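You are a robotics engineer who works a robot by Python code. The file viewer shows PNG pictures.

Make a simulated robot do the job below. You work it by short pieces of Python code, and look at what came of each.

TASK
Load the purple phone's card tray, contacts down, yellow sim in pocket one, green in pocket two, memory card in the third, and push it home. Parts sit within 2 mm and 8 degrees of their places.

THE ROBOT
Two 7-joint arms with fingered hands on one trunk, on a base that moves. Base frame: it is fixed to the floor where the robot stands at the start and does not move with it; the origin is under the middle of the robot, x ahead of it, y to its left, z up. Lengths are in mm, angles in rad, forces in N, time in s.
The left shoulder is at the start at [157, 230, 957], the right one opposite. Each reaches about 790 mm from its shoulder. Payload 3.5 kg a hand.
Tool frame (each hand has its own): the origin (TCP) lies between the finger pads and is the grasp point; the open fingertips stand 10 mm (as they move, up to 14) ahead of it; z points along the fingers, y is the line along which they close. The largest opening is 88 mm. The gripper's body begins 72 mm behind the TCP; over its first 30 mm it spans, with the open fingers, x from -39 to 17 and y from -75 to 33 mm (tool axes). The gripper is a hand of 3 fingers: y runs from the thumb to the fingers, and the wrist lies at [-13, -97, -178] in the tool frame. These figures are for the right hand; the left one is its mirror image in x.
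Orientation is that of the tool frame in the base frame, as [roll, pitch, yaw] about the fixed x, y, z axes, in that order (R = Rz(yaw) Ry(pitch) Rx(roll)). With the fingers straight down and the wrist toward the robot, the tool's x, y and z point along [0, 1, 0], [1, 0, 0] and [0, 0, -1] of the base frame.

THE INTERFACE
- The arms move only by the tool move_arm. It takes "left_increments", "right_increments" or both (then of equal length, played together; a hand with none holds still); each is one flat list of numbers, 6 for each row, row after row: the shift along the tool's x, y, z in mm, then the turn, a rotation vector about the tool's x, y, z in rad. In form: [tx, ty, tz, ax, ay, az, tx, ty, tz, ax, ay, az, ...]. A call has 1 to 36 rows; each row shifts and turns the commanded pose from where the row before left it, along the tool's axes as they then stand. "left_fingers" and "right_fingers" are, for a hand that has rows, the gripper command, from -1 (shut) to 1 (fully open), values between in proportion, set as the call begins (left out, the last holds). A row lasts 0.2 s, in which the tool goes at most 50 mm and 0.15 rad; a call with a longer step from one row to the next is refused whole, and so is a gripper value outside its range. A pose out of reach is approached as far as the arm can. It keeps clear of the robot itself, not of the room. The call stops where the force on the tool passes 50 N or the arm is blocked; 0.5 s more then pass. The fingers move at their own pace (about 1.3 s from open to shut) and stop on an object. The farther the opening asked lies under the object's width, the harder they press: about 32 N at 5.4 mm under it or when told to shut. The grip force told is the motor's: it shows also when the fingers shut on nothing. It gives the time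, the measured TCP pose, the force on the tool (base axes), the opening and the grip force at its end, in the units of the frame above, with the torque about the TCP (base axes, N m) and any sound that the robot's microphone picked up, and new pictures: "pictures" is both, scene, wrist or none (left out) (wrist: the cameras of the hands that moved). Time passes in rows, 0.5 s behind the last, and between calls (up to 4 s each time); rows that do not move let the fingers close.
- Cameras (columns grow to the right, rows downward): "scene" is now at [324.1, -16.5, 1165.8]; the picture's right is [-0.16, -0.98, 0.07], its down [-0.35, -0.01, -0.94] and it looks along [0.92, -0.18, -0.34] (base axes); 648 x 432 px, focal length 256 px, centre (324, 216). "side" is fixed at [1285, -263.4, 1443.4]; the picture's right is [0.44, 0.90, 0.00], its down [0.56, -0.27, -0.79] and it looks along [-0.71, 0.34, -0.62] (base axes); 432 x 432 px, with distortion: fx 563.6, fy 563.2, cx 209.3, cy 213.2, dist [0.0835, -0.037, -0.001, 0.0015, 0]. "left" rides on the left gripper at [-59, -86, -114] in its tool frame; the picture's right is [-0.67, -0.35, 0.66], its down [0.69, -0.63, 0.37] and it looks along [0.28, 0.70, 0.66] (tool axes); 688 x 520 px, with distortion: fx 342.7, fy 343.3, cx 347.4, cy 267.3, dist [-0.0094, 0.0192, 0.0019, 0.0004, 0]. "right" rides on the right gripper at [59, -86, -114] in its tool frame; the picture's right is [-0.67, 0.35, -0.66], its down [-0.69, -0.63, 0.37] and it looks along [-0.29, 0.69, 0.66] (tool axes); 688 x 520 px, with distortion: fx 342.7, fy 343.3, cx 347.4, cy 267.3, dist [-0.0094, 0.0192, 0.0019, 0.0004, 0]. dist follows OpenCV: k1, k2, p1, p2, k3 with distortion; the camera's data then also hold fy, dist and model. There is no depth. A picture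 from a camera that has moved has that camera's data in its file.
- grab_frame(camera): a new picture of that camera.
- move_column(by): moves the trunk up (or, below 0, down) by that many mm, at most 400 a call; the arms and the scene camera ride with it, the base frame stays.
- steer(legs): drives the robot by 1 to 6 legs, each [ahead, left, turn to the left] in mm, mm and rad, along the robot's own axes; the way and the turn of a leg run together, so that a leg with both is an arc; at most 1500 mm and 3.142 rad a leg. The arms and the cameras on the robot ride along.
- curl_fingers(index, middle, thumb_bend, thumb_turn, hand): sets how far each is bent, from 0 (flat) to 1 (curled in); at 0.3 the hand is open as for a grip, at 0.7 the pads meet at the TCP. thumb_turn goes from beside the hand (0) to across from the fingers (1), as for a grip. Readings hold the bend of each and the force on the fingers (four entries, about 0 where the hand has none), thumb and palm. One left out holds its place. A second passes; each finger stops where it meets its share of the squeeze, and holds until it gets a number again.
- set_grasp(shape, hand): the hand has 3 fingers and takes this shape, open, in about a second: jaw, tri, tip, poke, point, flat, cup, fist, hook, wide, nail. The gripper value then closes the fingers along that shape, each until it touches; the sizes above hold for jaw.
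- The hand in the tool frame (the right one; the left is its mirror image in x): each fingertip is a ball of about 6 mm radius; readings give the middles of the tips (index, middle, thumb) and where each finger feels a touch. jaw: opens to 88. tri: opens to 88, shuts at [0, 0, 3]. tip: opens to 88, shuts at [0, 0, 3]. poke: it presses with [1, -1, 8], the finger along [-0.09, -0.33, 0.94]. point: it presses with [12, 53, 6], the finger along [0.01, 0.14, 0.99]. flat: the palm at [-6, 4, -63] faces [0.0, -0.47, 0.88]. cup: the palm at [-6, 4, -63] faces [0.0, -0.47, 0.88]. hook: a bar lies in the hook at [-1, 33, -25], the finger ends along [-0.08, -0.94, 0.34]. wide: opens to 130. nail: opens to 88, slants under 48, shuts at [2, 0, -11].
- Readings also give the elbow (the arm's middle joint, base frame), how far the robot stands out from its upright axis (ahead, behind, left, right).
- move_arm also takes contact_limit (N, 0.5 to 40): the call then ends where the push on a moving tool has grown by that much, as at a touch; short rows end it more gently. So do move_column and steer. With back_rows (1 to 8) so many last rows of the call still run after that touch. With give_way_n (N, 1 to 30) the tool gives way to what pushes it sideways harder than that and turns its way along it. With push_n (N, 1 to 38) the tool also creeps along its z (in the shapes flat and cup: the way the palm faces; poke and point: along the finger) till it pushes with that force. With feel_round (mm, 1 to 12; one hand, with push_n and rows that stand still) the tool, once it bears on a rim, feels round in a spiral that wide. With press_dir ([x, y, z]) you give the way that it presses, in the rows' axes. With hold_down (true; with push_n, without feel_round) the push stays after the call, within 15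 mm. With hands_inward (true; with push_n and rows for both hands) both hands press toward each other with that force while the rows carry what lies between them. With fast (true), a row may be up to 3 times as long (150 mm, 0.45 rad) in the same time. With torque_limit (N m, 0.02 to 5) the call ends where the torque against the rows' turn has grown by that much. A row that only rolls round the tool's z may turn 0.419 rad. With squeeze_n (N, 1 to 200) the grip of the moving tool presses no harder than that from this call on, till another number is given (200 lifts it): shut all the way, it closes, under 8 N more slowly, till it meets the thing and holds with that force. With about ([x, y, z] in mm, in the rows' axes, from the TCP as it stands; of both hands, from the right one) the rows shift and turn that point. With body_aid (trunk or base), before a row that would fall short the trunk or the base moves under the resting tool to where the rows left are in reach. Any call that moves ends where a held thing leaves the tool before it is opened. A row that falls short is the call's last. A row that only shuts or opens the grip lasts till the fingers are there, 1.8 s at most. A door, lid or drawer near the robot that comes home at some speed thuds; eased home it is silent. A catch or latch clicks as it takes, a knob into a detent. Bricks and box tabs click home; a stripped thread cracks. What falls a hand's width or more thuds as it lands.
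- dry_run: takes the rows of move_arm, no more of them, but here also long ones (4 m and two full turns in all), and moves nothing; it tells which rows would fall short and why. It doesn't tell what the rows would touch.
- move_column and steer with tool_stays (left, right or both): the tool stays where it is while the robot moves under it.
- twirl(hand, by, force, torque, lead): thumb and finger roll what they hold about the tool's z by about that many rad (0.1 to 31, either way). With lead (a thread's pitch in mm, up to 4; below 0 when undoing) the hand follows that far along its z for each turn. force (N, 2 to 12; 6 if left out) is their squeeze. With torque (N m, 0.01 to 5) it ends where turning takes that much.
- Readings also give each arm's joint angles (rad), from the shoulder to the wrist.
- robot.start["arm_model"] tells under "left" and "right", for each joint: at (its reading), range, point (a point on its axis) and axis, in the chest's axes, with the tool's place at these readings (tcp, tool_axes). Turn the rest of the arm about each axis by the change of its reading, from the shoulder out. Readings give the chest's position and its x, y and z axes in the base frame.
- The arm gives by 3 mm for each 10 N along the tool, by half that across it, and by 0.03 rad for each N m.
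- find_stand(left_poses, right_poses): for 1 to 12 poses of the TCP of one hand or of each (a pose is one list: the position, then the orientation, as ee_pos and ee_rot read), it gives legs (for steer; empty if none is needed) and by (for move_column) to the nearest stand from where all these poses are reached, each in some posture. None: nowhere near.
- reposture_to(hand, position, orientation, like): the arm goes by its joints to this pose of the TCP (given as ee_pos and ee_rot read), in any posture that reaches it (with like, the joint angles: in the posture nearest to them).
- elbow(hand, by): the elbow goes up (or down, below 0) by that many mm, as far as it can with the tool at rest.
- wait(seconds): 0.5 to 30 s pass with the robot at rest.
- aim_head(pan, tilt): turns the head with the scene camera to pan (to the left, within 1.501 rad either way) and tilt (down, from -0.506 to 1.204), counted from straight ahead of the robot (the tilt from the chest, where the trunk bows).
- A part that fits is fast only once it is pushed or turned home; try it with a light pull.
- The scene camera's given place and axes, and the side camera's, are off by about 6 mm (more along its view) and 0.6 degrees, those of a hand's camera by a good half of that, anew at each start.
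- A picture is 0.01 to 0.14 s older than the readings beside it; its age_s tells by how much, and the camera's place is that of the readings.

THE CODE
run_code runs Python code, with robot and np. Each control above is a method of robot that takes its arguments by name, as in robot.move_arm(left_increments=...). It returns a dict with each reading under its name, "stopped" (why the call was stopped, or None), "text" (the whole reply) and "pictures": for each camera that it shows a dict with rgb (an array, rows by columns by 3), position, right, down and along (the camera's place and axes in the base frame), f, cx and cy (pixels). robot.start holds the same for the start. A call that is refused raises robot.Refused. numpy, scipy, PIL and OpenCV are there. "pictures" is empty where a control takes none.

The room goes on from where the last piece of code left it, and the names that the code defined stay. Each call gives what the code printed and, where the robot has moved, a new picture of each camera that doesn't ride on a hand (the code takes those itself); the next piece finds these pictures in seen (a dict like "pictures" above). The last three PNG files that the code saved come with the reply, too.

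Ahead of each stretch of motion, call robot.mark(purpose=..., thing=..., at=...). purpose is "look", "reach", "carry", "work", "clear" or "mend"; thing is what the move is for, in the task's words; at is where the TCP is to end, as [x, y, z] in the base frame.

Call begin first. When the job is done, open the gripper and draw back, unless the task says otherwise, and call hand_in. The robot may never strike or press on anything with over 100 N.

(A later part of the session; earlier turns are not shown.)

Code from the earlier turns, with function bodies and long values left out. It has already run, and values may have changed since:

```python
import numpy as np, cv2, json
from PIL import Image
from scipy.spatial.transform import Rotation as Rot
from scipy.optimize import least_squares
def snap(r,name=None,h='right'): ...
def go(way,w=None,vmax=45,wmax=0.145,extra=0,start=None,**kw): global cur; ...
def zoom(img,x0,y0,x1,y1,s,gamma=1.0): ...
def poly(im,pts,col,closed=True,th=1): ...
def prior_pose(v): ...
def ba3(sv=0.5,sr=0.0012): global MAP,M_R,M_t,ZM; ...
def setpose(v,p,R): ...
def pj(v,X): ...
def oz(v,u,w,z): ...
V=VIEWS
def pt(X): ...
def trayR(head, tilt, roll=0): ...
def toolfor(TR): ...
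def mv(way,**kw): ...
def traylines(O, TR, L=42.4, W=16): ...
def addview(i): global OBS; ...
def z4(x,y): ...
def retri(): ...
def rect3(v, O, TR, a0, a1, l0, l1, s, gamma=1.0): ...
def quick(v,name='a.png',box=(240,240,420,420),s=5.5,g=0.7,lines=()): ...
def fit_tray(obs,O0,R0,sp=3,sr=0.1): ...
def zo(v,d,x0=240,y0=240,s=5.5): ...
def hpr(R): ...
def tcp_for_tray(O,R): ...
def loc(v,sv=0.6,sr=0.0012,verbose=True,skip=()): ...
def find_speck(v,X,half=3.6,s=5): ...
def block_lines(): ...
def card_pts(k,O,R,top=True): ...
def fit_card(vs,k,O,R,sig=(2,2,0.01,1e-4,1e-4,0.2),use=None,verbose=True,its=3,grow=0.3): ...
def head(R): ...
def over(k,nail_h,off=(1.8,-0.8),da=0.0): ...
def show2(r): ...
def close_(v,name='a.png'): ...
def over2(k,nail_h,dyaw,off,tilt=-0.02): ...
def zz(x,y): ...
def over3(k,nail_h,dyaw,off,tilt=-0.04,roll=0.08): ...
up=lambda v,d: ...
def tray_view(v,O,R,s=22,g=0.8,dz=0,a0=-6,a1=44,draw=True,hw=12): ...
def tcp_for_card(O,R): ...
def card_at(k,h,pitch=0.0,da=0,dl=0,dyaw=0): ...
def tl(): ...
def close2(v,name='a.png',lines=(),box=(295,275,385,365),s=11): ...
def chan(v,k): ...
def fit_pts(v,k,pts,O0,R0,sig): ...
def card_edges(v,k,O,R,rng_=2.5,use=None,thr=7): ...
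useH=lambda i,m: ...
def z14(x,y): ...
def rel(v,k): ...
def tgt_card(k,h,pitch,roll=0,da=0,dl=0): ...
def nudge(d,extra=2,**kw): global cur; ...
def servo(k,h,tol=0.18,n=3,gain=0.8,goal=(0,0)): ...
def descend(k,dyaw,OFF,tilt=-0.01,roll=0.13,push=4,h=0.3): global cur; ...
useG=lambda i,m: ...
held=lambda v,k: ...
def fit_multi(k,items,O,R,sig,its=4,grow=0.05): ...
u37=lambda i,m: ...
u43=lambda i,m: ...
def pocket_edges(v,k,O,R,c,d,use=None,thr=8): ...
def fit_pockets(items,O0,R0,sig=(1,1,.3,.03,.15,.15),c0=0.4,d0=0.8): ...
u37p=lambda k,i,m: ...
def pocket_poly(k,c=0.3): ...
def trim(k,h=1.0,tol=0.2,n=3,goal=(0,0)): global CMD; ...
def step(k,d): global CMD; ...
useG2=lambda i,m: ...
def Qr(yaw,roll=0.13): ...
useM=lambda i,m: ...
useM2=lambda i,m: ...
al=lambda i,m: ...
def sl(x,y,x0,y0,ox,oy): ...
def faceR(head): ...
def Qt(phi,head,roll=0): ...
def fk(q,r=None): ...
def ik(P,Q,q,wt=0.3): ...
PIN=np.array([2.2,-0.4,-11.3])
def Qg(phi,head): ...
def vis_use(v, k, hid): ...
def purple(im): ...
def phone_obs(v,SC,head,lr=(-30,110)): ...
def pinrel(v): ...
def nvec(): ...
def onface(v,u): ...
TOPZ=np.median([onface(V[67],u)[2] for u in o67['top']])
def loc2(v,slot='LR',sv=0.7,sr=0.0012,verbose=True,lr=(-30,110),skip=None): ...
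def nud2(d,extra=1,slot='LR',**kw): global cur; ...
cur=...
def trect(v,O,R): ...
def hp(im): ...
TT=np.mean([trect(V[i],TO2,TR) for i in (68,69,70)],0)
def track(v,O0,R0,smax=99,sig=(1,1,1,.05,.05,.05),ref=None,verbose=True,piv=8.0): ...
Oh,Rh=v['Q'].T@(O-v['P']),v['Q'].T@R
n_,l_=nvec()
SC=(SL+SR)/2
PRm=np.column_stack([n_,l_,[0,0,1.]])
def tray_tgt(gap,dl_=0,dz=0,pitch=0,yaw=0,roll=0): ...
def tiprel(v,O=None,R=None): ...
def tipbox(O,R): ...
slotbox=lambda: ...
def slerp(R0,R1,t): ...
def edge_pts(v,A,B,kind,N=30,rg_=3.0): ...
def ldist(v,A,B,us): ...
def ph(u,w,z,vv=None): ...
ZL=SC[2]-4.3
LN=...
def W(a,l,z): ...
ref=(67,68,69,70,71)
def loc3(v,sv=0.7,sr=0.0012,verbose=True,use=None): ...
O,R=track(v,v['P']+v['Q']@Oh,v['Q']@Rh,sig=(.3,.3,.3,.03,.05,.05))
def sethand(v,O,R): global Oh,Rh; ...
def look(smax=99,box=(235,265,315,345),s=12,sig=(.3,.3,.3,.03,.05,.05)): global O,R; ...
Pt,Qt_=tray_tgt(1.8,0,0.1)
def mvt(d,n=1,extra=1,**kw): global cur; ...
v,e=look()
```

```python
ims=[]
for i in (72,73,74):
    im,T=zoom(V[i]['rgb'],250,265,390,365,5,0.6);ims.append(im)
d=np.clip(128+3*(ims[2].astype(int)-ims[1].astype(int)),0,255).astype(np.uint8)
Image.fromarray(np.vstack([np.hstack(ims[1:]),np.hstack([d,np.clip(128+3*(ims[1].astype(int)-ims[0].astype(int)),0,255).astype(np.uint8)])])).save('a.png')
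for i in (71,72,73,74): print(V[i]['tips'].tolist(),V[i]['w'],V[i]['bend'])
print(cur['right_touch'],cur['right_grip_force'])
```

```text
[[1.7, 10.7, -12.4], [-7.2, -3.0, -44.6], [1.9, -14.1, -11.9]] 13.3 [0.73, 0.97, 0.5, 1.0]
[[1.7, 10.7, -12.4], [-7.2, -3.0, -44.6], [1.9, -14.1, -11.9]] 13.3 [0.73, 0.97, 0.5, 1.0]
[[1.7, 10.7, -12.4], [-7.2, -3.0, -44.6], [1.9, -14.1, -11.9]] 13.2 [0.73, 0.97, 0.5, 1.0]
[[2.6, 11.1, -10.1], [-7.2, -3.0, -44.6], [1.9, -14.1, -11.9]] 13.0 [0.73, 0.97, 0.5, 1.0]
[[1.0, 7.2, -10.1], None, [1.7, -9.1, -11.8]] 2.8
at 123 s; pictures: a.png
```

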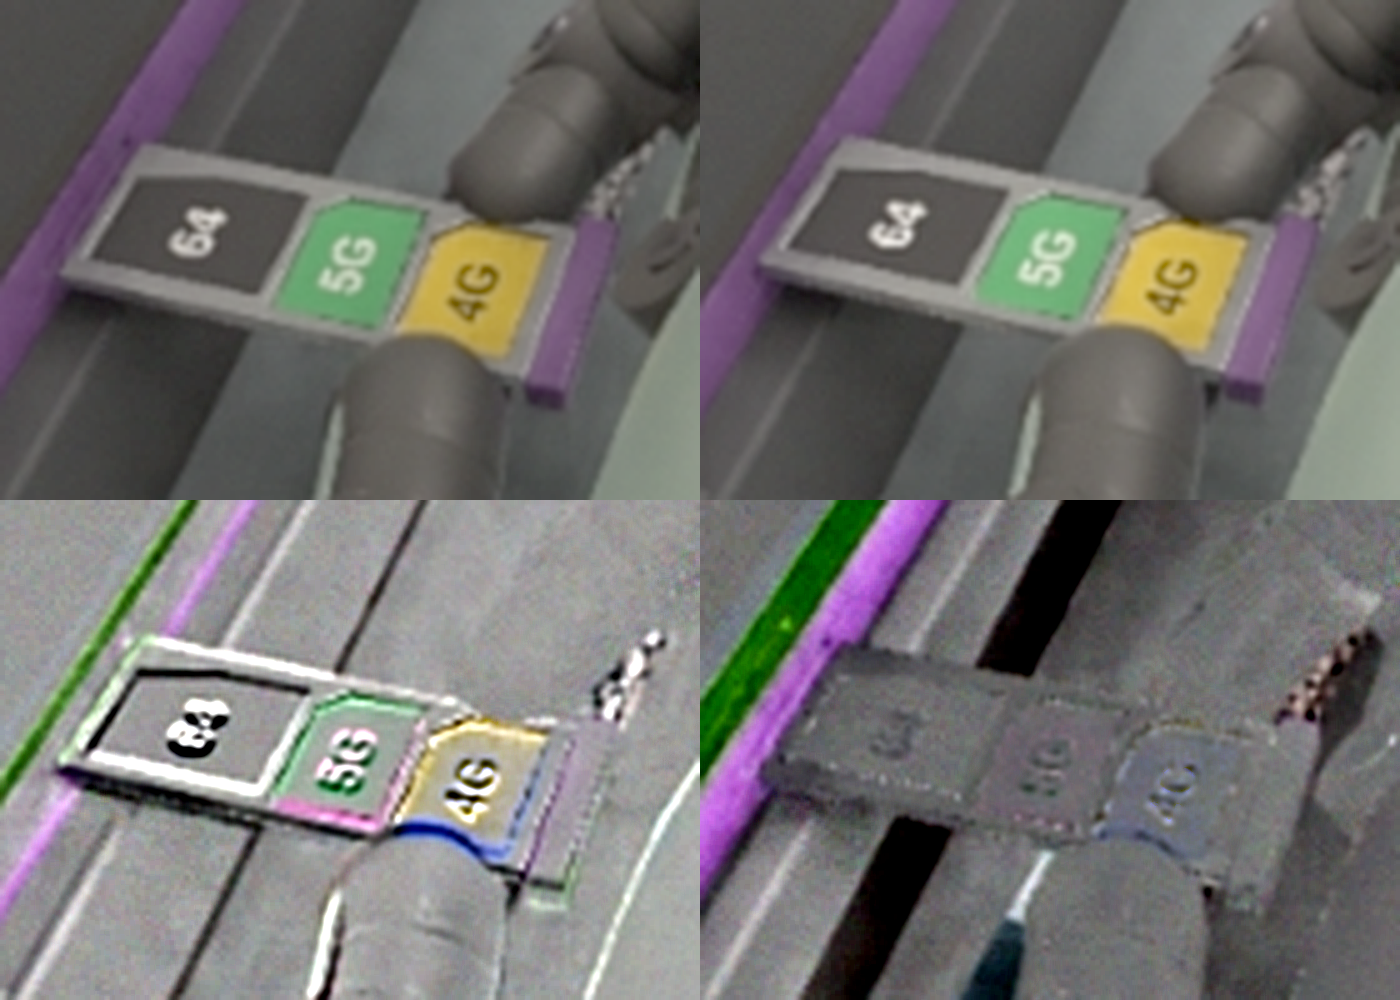

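```python
sethand(v,O,R)
Pt,Qt_=tray_tgt(0.7,0,0.0)
go([(Pt,Qt_)],start=(v['P'],v['Q']),extra=1)
v,e=look()
```

```text
t 123.9 stop None | pos [901.   -1.3 846.9] yaw -74.3 z [ 0.711  0.156 -0.685] | F [-0.7, -0.6, 0.4] w 13.0 g 3.4
   tips [[2.6, 11.1, -10.1], [-7.2, -3.0, -44.6], [1.9, -14.1, -11.9]] ff [2.0, 0.1, 0.0, 0.1, 2.1, 0.0] q [2.546, 1.314, -2.225, 2.258, -2.871, 2.046, -0.51]
    ["right joints allow a turn about the tool's z of: [3.316, -0.175]"]
view 75
loc3 ['s2'] [ 0.02 -0.11] {'white': (23, -0.02), 'foot': (30, 0.47), 'foot2': (30, 0.41), 'footL': (30, 0.15), 'ledge2': (30, -0.67), 'top': (30, -0.04), 'farwhite': (27, 0.12)} d [-0.1116 -1.3852 -0.6683  0.0008 -0.0013  0.0003] P [900.24  -2.86 845.46]
track x [-0.01  0.01  0.02] [-0.01  0.3  -0.04] rms 0.0473 sd [0.042 0.103 0.118 0.002 0.002 0.002]
tip vs slot (in,left,up) [-1.49 -0.76  0.13] hpr [ 0.06 -0.53 -0.19]
pinch in tray [ 7.36 -0.74 -1.64] F [-0.7, -0.6, 0.4] None ff [2.0, 0.1, 0.0, 0.1, 2.1, 0.0] q [2.546, 1.314, -2.225, 2.258, -2.871, 2.046, -0.51]
at 124 s; pictures: scene, side, a.png
```

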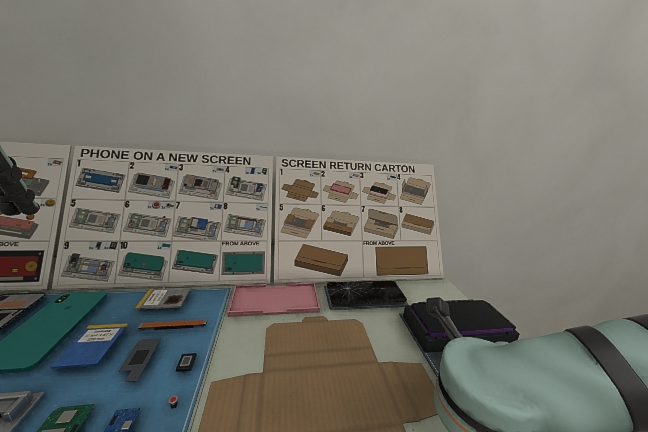

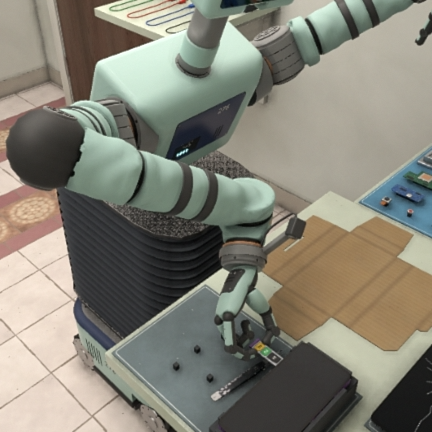

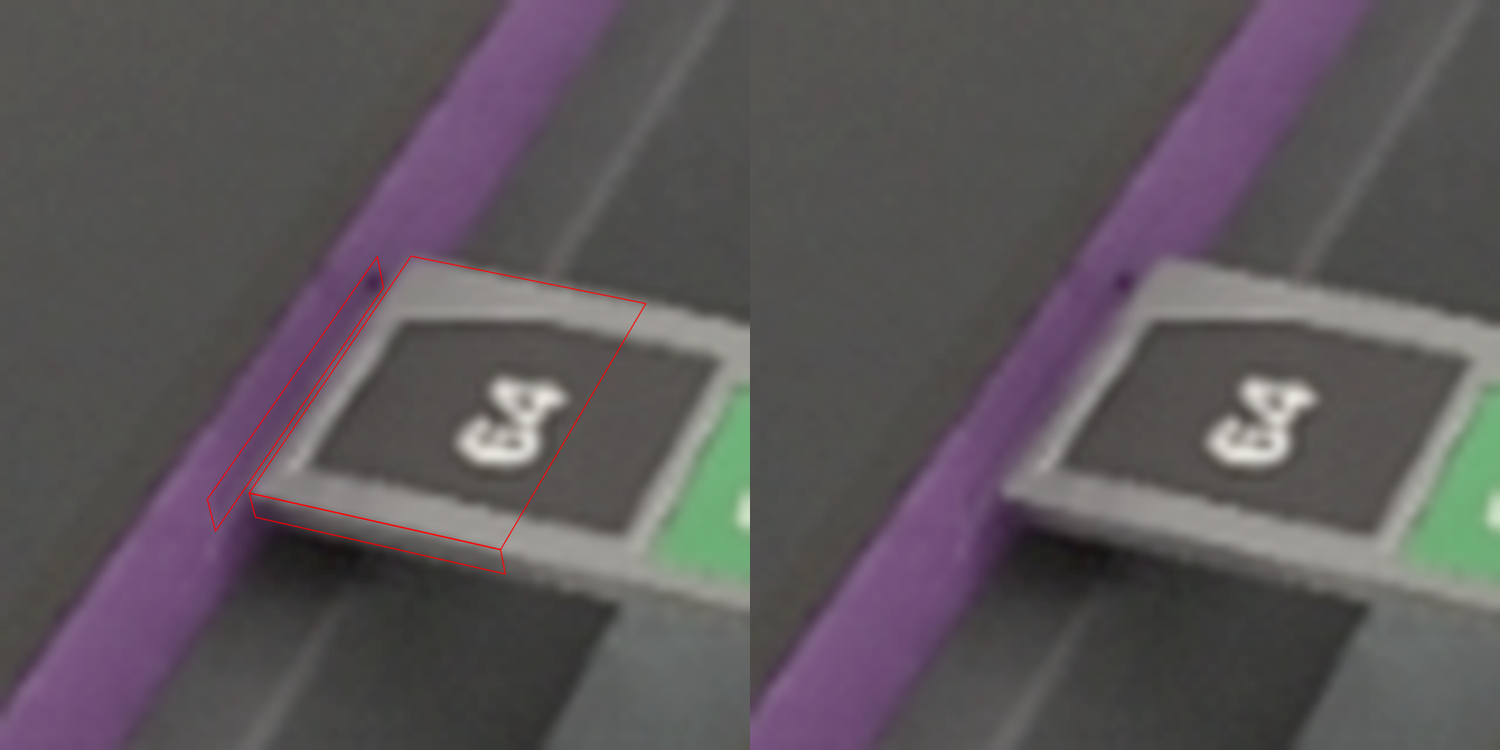

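```python
sethand(v,O,R)
mvt([0.9,0.6,0.0]);v,e=look()
```

```text
view 76
loc3 ['s2'] [ 0.   -0.14] {'white': (22, -0.04), 'foot': (30, 0.46), 'foot2': (30, 0.38), 'footL': (30, 0.15), 'ledge2': (30, -0.7), 'top': (30, -0.05), 'farwhite': (26, 0.22)} d [ 0.224  -0.2586  0.0016  0.0002 -0.0019 -0.0001] P [901.5   -2.45 845.77]
track x [ 0.04 -0.09 -0.1 ] [-0.17 -0.07  0.08] rms 0.0477 sd [0.043 0.103 0.118 0.002 0.002 0.002]
tip vs slot (in,left,up) [-0.12 -0.81  0.39] hpr [ 0.16 -0.44 -0.39]
pinch in tray [ 7.32 -0.65 -1.54] F [-0.4, 0.5, 0.4] None ff [2.1, 0.0, 0.1, 0.1, 2.1, 0.0] q [2.545, 1.312, -2.224, 2.255, -2.871, 2.044, -0.511]
at 125 s; pictures: scene, side, a.png
```

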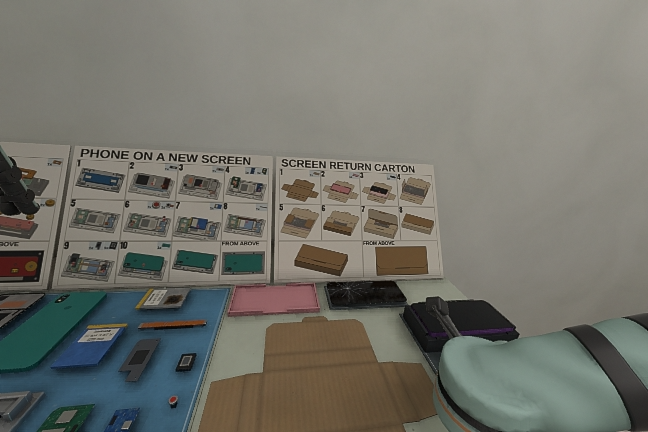

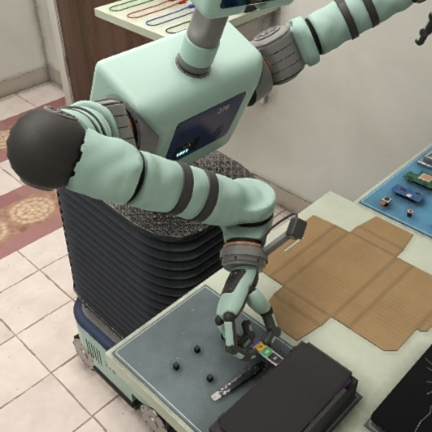

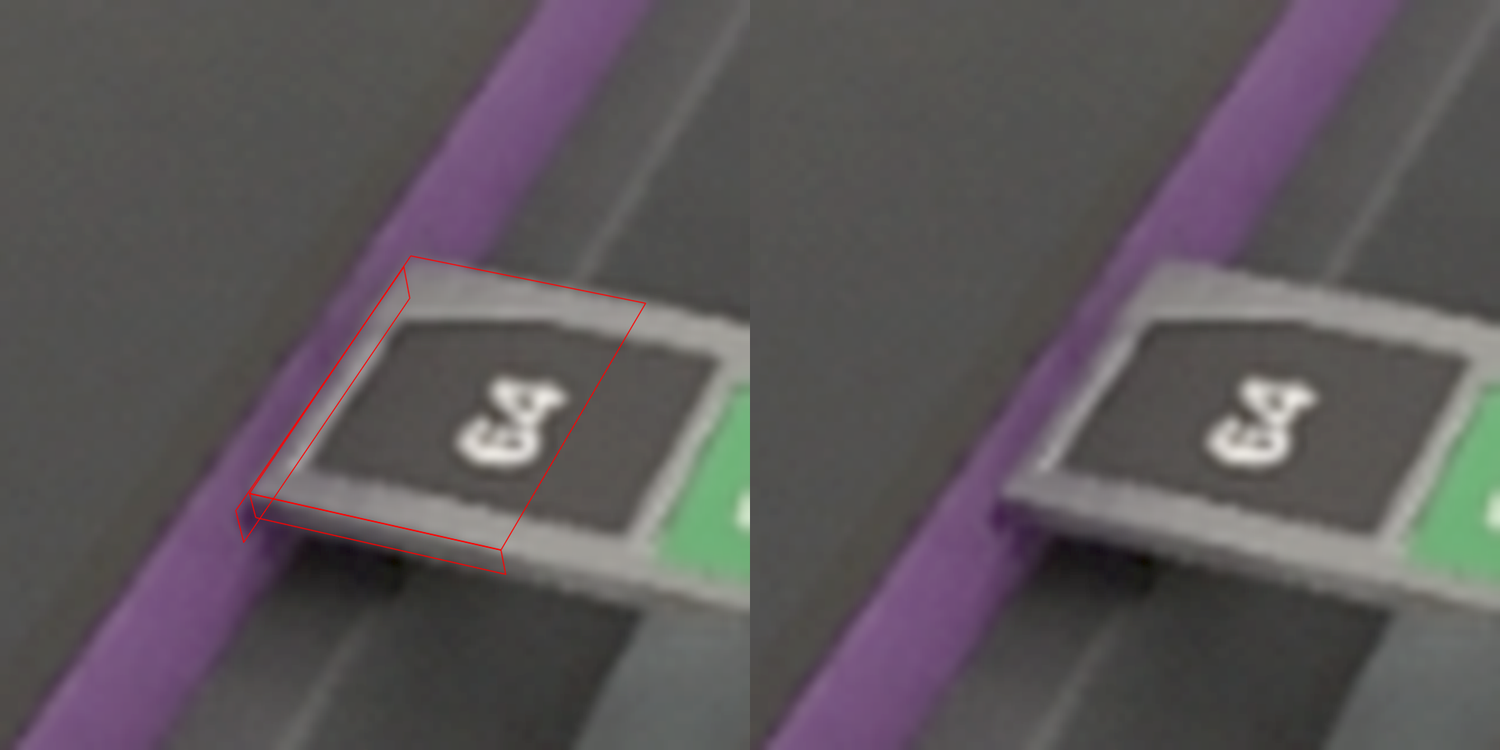

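```python
sethand(v,O,R)
mvt([-0.1,0.65,-0.25]);v,e=look()
```

```text
view 77
loc3 ['s2'] [-0.  -0.1] {'white': (24, -0.02), 'foot': (30, 0.46), 'foot2': (30, 0.41), 'footL': (30, 0.13), 'ledge2': (30, -0.69), 'top': (30, -0.06), 'farwhite': (28, 0.18)} d [ 0.416  -0.5013 -0.2484  0.0004 -0.002  -0.0007] P [899.89  -2.38 845.29]
track x [-0.    0.01  0.  ] [ 0.1   0.01 -0.01] rms 0.0461 sd [0.042 0.102 0.118 0.002 0.002 0.002]
tip vs slot (in,left,up) [-1.63 -0.24 -0.09] hpr [ 0.11 -0.44 -0.31]
pinch in tray [ 7.32 -0.65 -1.54] F [0.5, -0.4, 0.1] None ff [2.1, 0.0, 0.0, 0.1, 2.1, 0.0] q [2.545, 1.312, -2.224, 2.26, -2.873, 2.049, -0.508]
at 125 s; pictures: scene, side, a.png
```

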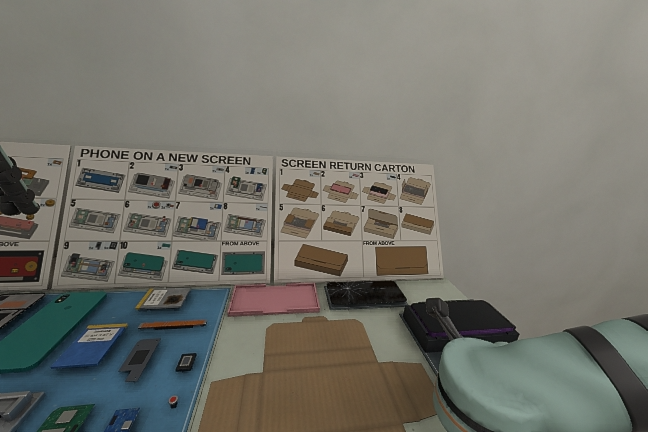

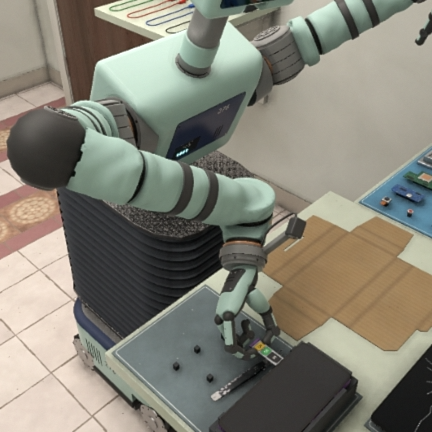

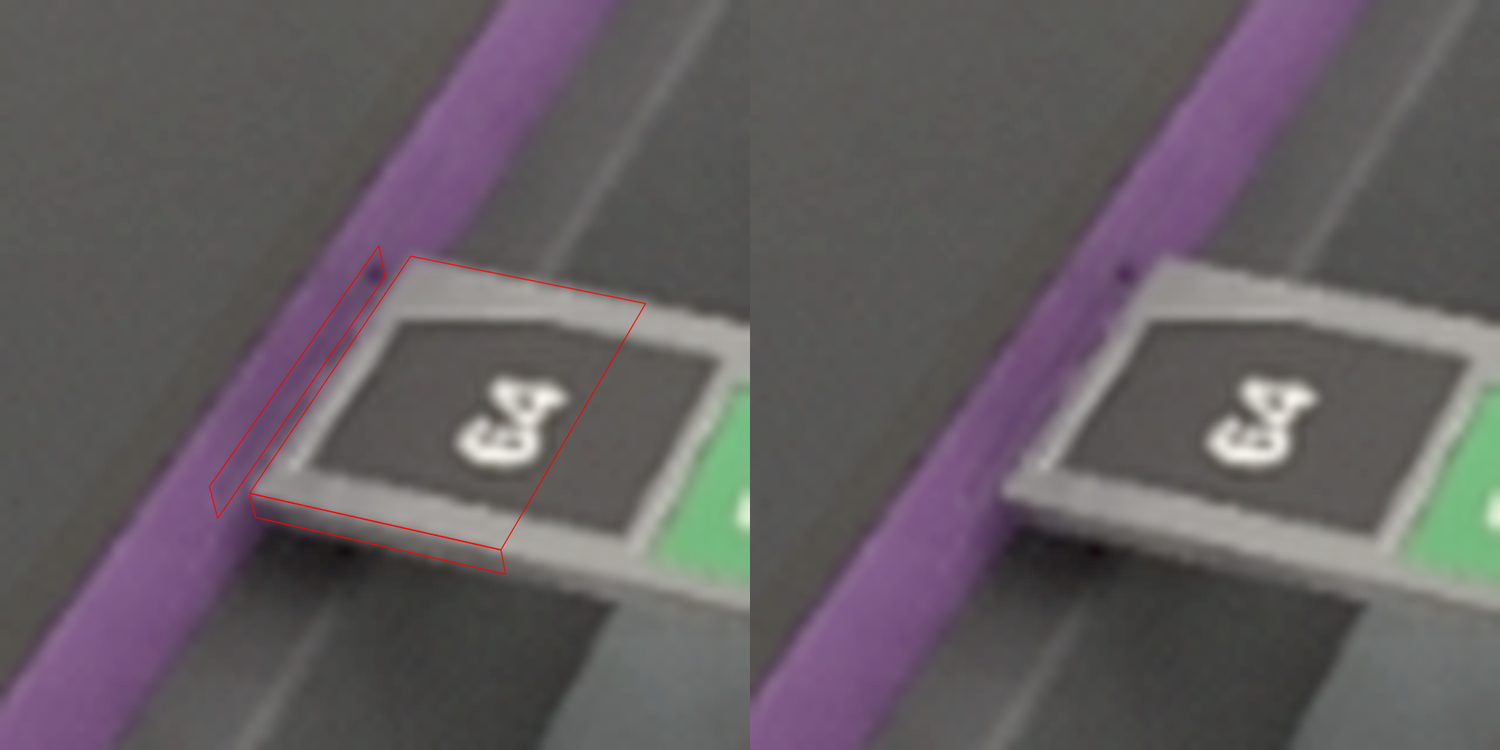

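```python
sethand(v,O,R)
mvt([3.0,0.2,0.0],n=4);v,e=look(smax=36,sig=(1,.3,.3,.03,.05,.05))
```

```text
view 78
loc3 ['s2'] [ 0.   -0.15] {'white': (24, -0.03), 'foot': (30, 0.46), 'foot2': (30, 0.38), 'footL': (30, 0.16), 'ledge2': (30, -0.7), 'top': (30, -0.06), 'farwhite': (24, 0.13)} d [-0.3949 -0.8693 -0.4878  0.0005 -0.0014 -0.0001] P [902.35  -0.35 845.57]
track x [0.13 0.62 0.14] [-2.29  0.91 -1.77] rms 0.0448 sd [0.046 0.113 0.13  0.002 0.002 0.002]
tip vs slot (in,left,up) [ 1.45  0.52 -0.14] hpr [-1.64 -1.27 -2.61]
pinch in tray [ 7.24 -1.26 -1.74] F [0.0, -0.1, -0.6] None ff [2.6, 0.0, 0.0, 0.0, 2.4, 0.1] q [2.541, 1.306, -2.218, 2.248, -2.866, 2.044, -0.51]
at 127 s; pictures: scene, side, a.png
```

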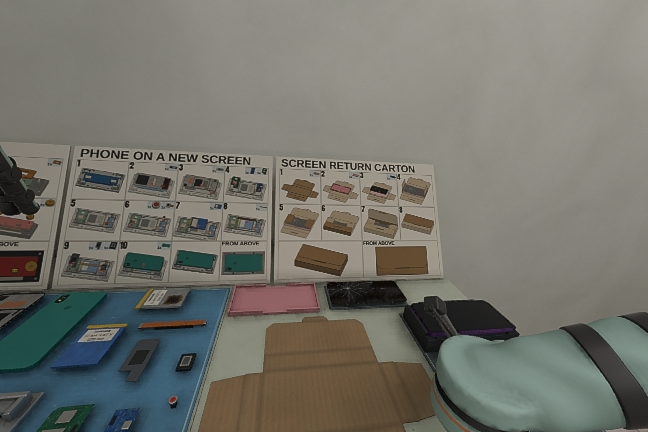

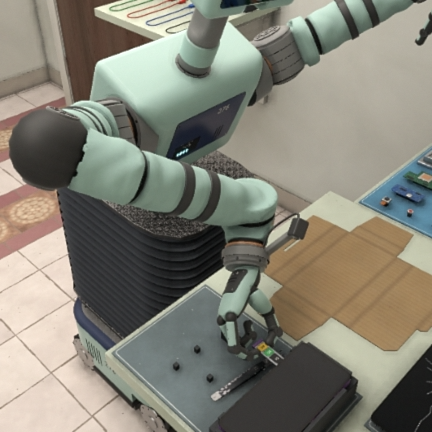

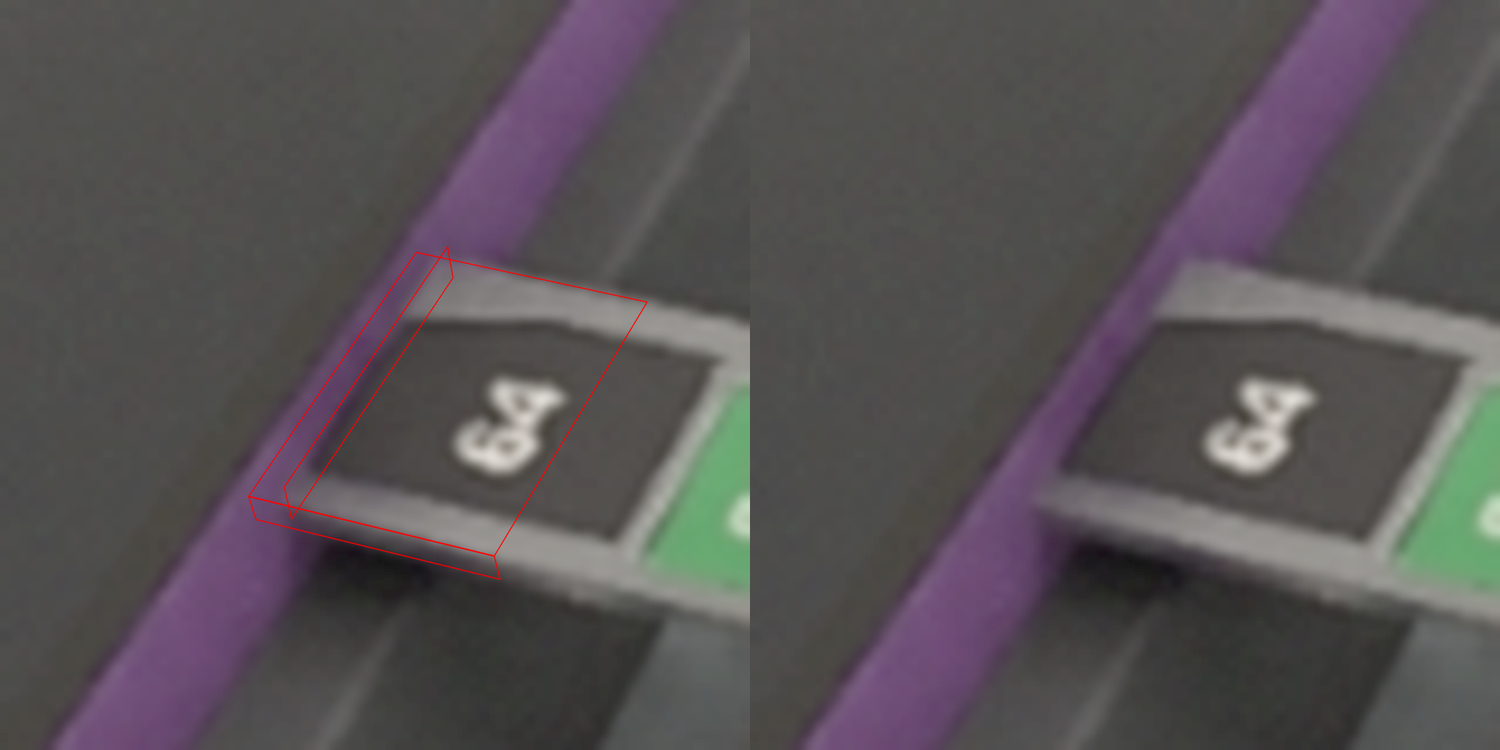

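```python
ims=[]
for i in (77,78):
    im,T=zoom(V[i]['rgb'],250,265,390,365,5,0.6);ims.append(im)
Image.fromarray(np.hstack(ims)).save('a.png')
Image.fromarray(np.vstack([TT,trect(V[77],V[77]['P']+V[77]['Q']@Oh,V[77]['Q']@Rh),trect(v,O,R)]).astype(np.uint8)).resize((288*4,360*4),Image.BICUBIC).save('b.png')
print(V[78]['tips'].tolist(),V[78]['w'],cur['right_touch'],cur['right_grip_force'])
```

```text
[[3.0, 10.8, -10.9], [-6.1, -3.2, -44.5], [1.9, -14.1, -11.9]] 12.4 [[3.5, 6.9, -10.3], None, [2.6, -9.3, -11.8]] 3.0
at 127 s; pictures: a.png, b.png
```

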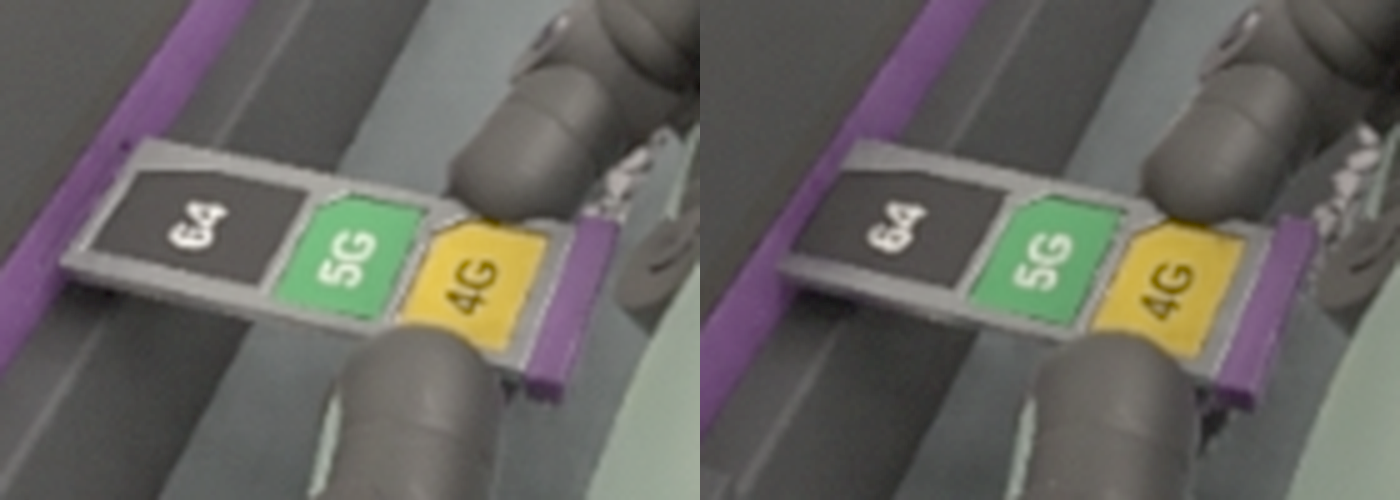

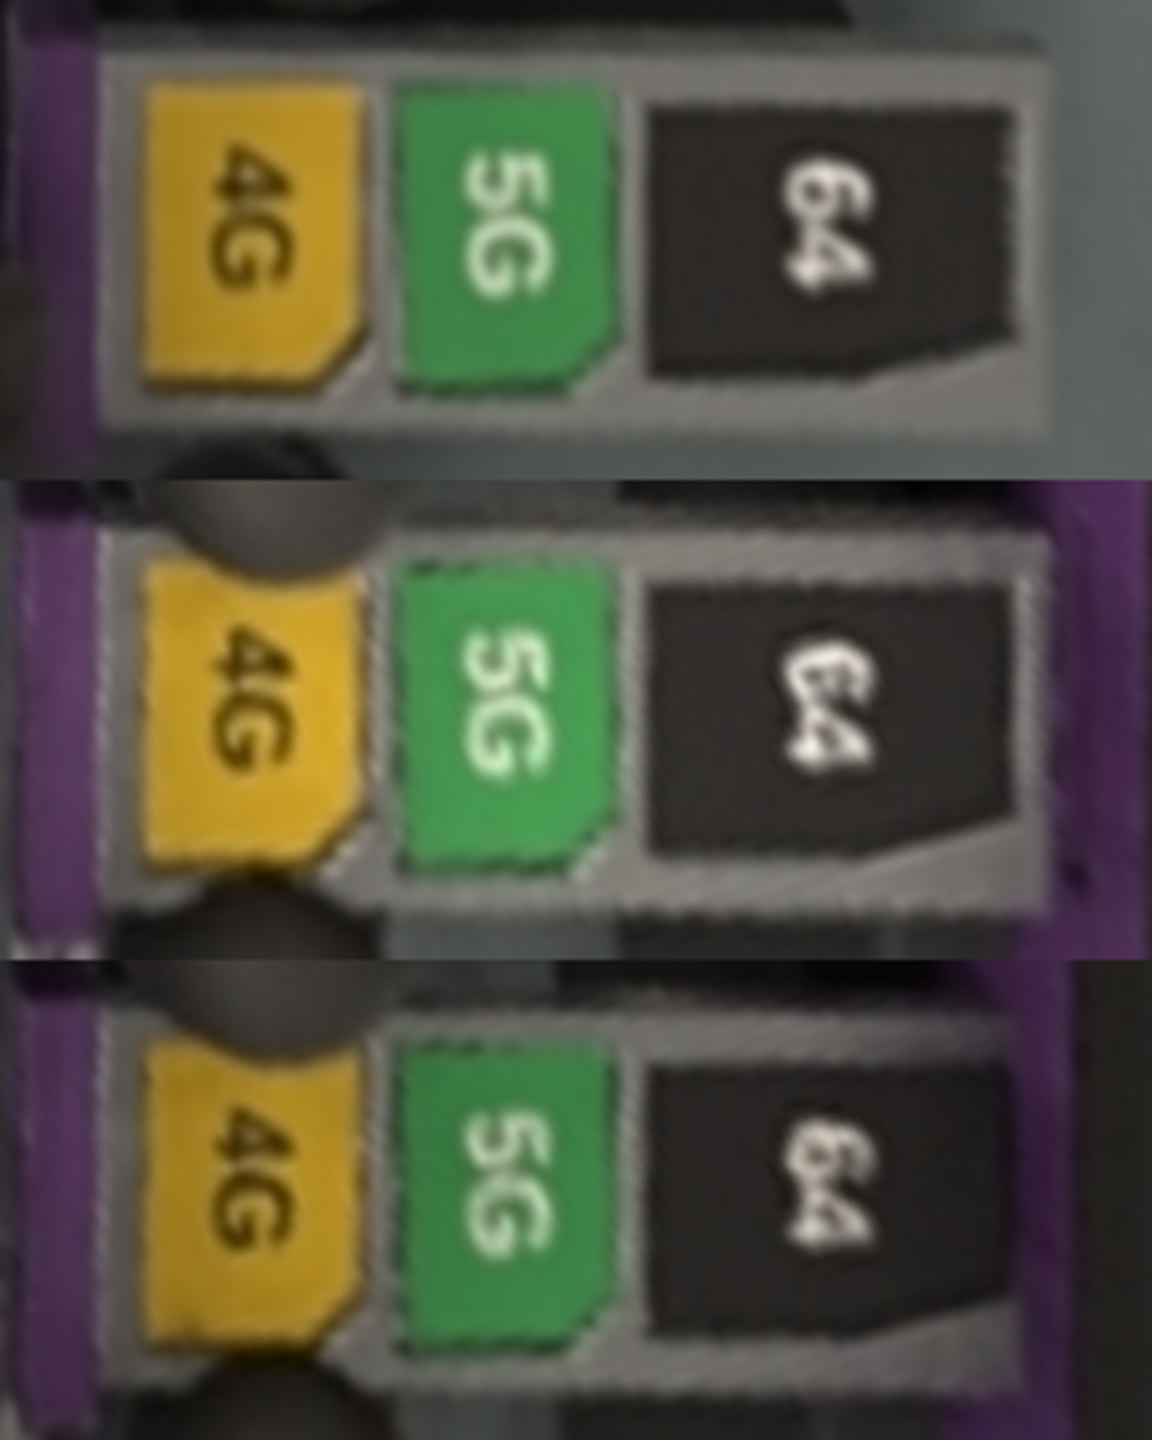

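```python
sethand(v,O,R)
robot.mark(purpose="work", thing="card tray", at=[float(x) for x in tray_tgt(-18)[0].round(1)])
P1,Q1=tray_tgt(-2.8,0.3,-0.05);P2,Q2=tray_tgt(-8.0,0.3,-0.05)
go([((v['P']+P1)/2,slerp(v['Q'],Q1,.5)),(P1,Q1),(P2,Q2,1.5)],start=(v['P'],v['Q']),extra=1,contact_limit=4,squeeze_n=3.0)
v,e=look(smax=29,sig=(1,.3,.3,.03,.05,.05),box=(250,260,385,380),s=8)
```

```text
t 128.1 stop None | pos [907.6   2.3 845.2] yaw -72.6 z [ 0.711  0.212 -0.67 ] | F [0.0, -0.8, 0.7] w 12.3 g 2.8
   tips [[3.0, 10.8, -10.9], [-6.1, -3.2, -44.5], [1.9, -14.1, -11.9]] ff [2.8, 0.0, 0.1, 0.0, 2.5, 0.0] q [2.536, 1.34, -2.218, 2.244, -2.862, 1.957, -0.473]
    ["right joints allow a turn about the tool's z of: [3.491, -0.175]"]
view 79
loc3 ['s2'] [ 0.06 -0.11] {'white': (20, -0.05), 'foot': (29, 0.47), 'foot2': (30, 0.43), 'footL': (30, -0.01), 'ledge2': (30, -0.75), 'top': (30, -0.01), 'farwhite': (19, 0.41)} d [ 1.1609 -1.0272  0.2468  0.0029 -0.0013 -0.0004] P [909.53   1.28 845.17]
track x [0.04 0.26 0.38] [-0.07  1.22  0.33] rms 0.0432 sd [0.056 0.116 0.146 0.003 0.003 0.002]
tip vs slot (in,left,up) [ 8.53  0.54 -0.17] hpr [ 0.53 -1.21 -0.01]
pinch in tray [ 7.22 -1.51 -2.14] F [0.0, -0.8, 0.7] None ff [2.8, 0.0, 0.1, 0.0, 2.5, 0.0] q [2.536, 1.34, -2.218, 2.244, -2.862, 1.957, -0.473]
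at 128 s; pictures: scene, side, a.png
```

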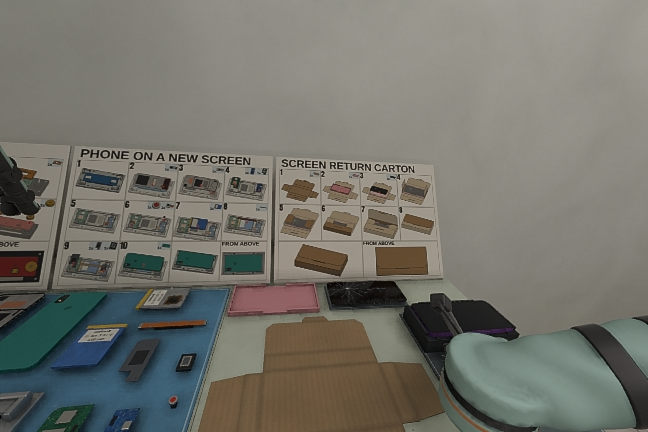

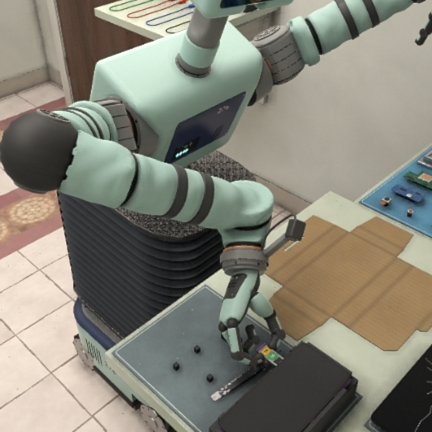

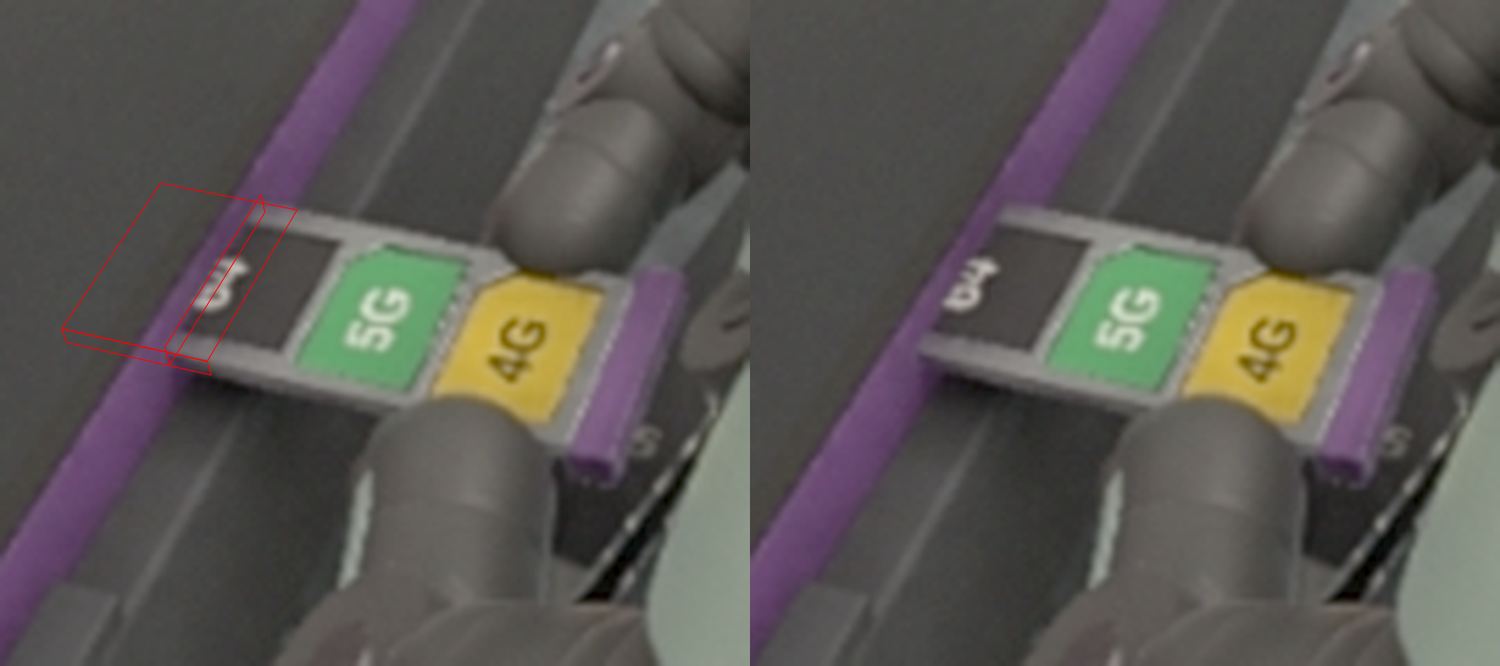

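```python
sethand(v,O,R)
mvt([11.2,0.0,-0.35],n=5,contact_limit=4)
v,e=look(smax=17,sig=(1,.3,.3,.02,.02,.02),box=(250,260,385,380),s=8);print(cur['right_width'],cur['right_fingertips'])
```

```text
view 80
loc3 ['s2'] [ 0.05 -0.16] {'white': (16, -0.09), 'foot': (19, 1.11), 'foot2': (20, 0.52), 'footL': (30, -0.01), 'ledge2': (26, -0.7), 'top': (30, -0.08), 'farwhite': (9, 0.3)} d [ 0.4895 -0.903  -0.6359  0.0004 -0.0028  0.0007] P [919.06   5.18 844.14]
track x [ 3.16 -4.79 -6.24] [ -1.6  -11.32   8.96] rms 0.7729 sd [0.016 0.033 0.041 0.001 0.001 0.001]
tip vs slot (in,left,up) [20.98  1.39 -1.31] hpr [ 9.74  9.98 -2.4 ]
pinch in tray [5.65 3.63 4.82] F [-0.7, -1.4, -0.3] None ff [3.0, 0.0, 0.0, 0.1, 2.6, 0.1] q [2.517, 1.323, -2.204, 2.203, -2.85, 1.934, -0.475]
12.3 [[3.0, 10.8, -10.9], [-6.1, -3.2, -44.5], [1.9, -14.1, -11.9]]
at 130 s; pictures: scene, side, a.png
```

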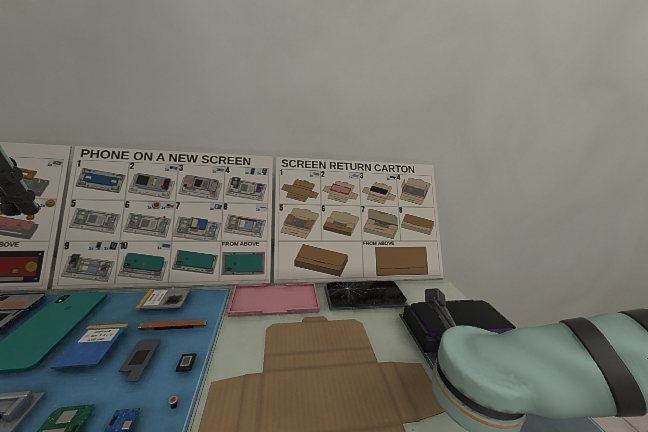

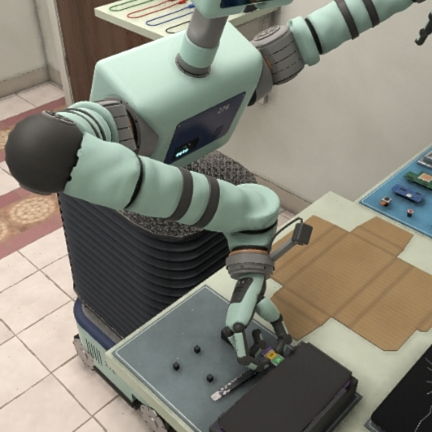

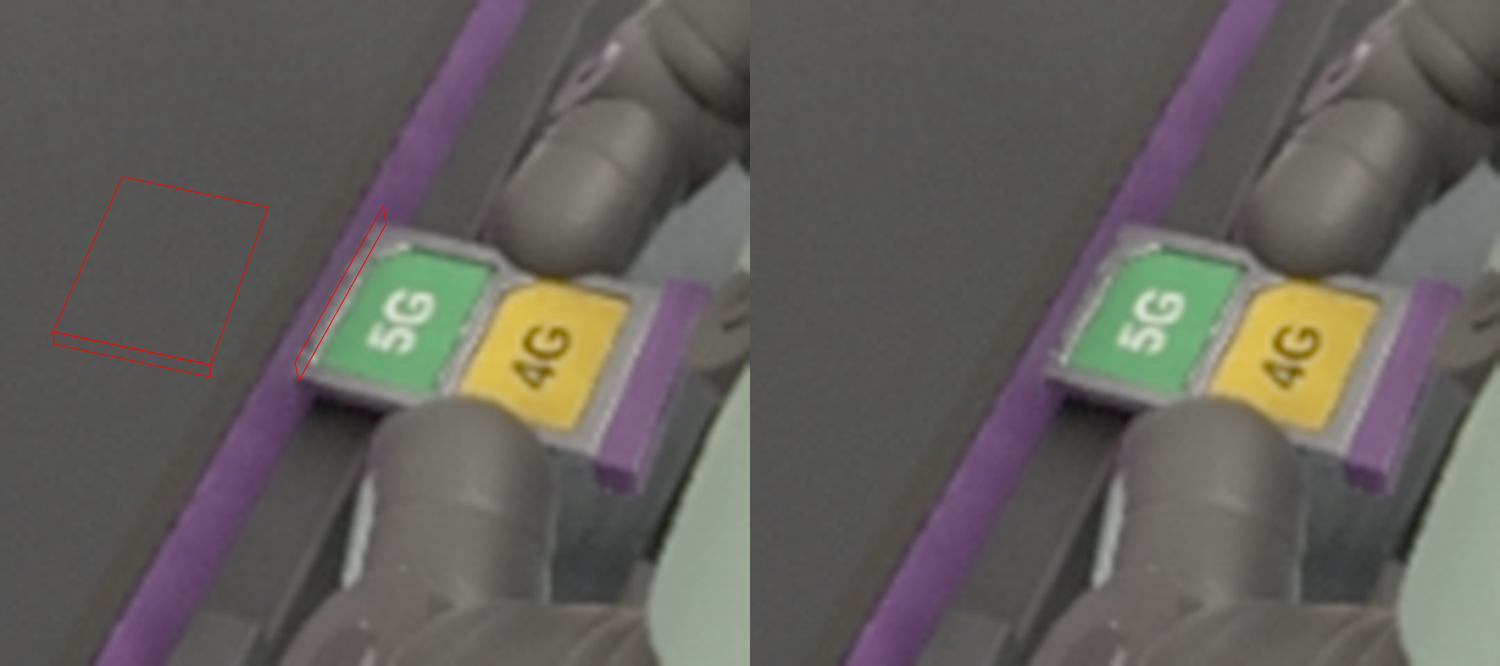

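```python
O0=v['P']+v['Q']@Oh-n_*2.4;R0=v['Q']@Rh
O,R=track(v,O0,R0,smax=19,sig=(1,.3,.3,.02,.02,.02));tiprel(v,O,R);print('pinch in tray',(R.T@(v['P']+v['Q']@PIN-O)).round(2))
close2(v,'a.png',(),box=(295,285,385,360),s=14)
Image.fromarray(np.vstack([TT,trect(V[79],V[79]['P']+V[79]['Q']@Oh,V[79]['Q']@Rh),trect(v,O,R)]).astype(np.uint8)).resize((288*4,360*4),Image.BICUBIC).save('b.png')
print(cur['text'])
```

```text
track x [0.41 0.43 0.51] [ 0.9  -1.19 -1.03] rms 0.0408 sd [0.069 0.147 0.183 0.005 0.005 0.004]
tip vs slot (in,left,up) [16.82  1.02 -0.03] hpr [-0.52  0.02  0.78]
pinch in tray [ 9.21 -1.97 -2.59]
t: 129.5
left_ee_pos: [667.6, 460.5, 1083.6]
left_ee_rot: [-3.139, -0.001, 1.904]
left_wrist_force: [0.1, 0.4, 0.0]
left_wrist_torque: [0.0, -0.02, -0.05]
left_width: 87.9
left_grip_force: 0.2
left_shape: jaw
left_bend: [0.3, 0.3, 0.3, 0.97]
left_finger forces: [0.1, 0.0, 0.1, 0.0, 0.0, 0.1]
left_fingertips: [[-4.5, 48.6, 1.8], [9.2, 50.3, 3.2], [0.2, -49.9, 1.1]]
left_joint angles: [2.426, 1.381, -1.052, 1.834, 2.473, -2.267, 1.836]
left_elbow: [404.7, 617.0, 1104.2]
right_ee_pos: [917.7, 6.4, 844.9]
right_ee_rot: [3.118, -0.836, 0.322]
right_wrist_force: [-0.7, -1.4, -0.3]
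right_wrist_torque: [-0.04, 0.01, -0.01]
right_width: 12.3
right_grip_force: 3.3
right_shape: nail
right_bend: [0.73, 0.97, 0.5, 1.0]
right_finger forces: [3.0, 0.0, 0.0, 0.1, 2.6, 0.1]
right_fingertips: [[3.0, 10.8, -10.9], [-6.1, -3.2, -44.5], [1.9, -14.1, -11.9]]
right_touch: [[3.2, 6.6, -11.0], -, [2.2, -8.8, -12.3]]
right_joint angles: [2.517, 1.323, -2.204, 2.203, -2.85, 1.934, -0.475]
right_elbow: [701.6, -188.6, 1097.5]
right joints allow a turn about the tool's z of: [3.491, -0.175]
trunk travel left (down, up): [-52.0, 402.0]
robot x, y, heading: [233.3, 98.5, 0.333]
stands out: [618.0, 246.0, 503.0, 499.0]
chest position: [329.3, 132.2, 951.3]
chest axes: [[0.861, 0.2965, -0.4133], [-0.3256, 0.9455, 0.0001], [0.3908, 0.1345, 0.9106]]
head pan, tilt: [-0.176, -0.077]
at 130 s; pictures: a.png, b.png
```

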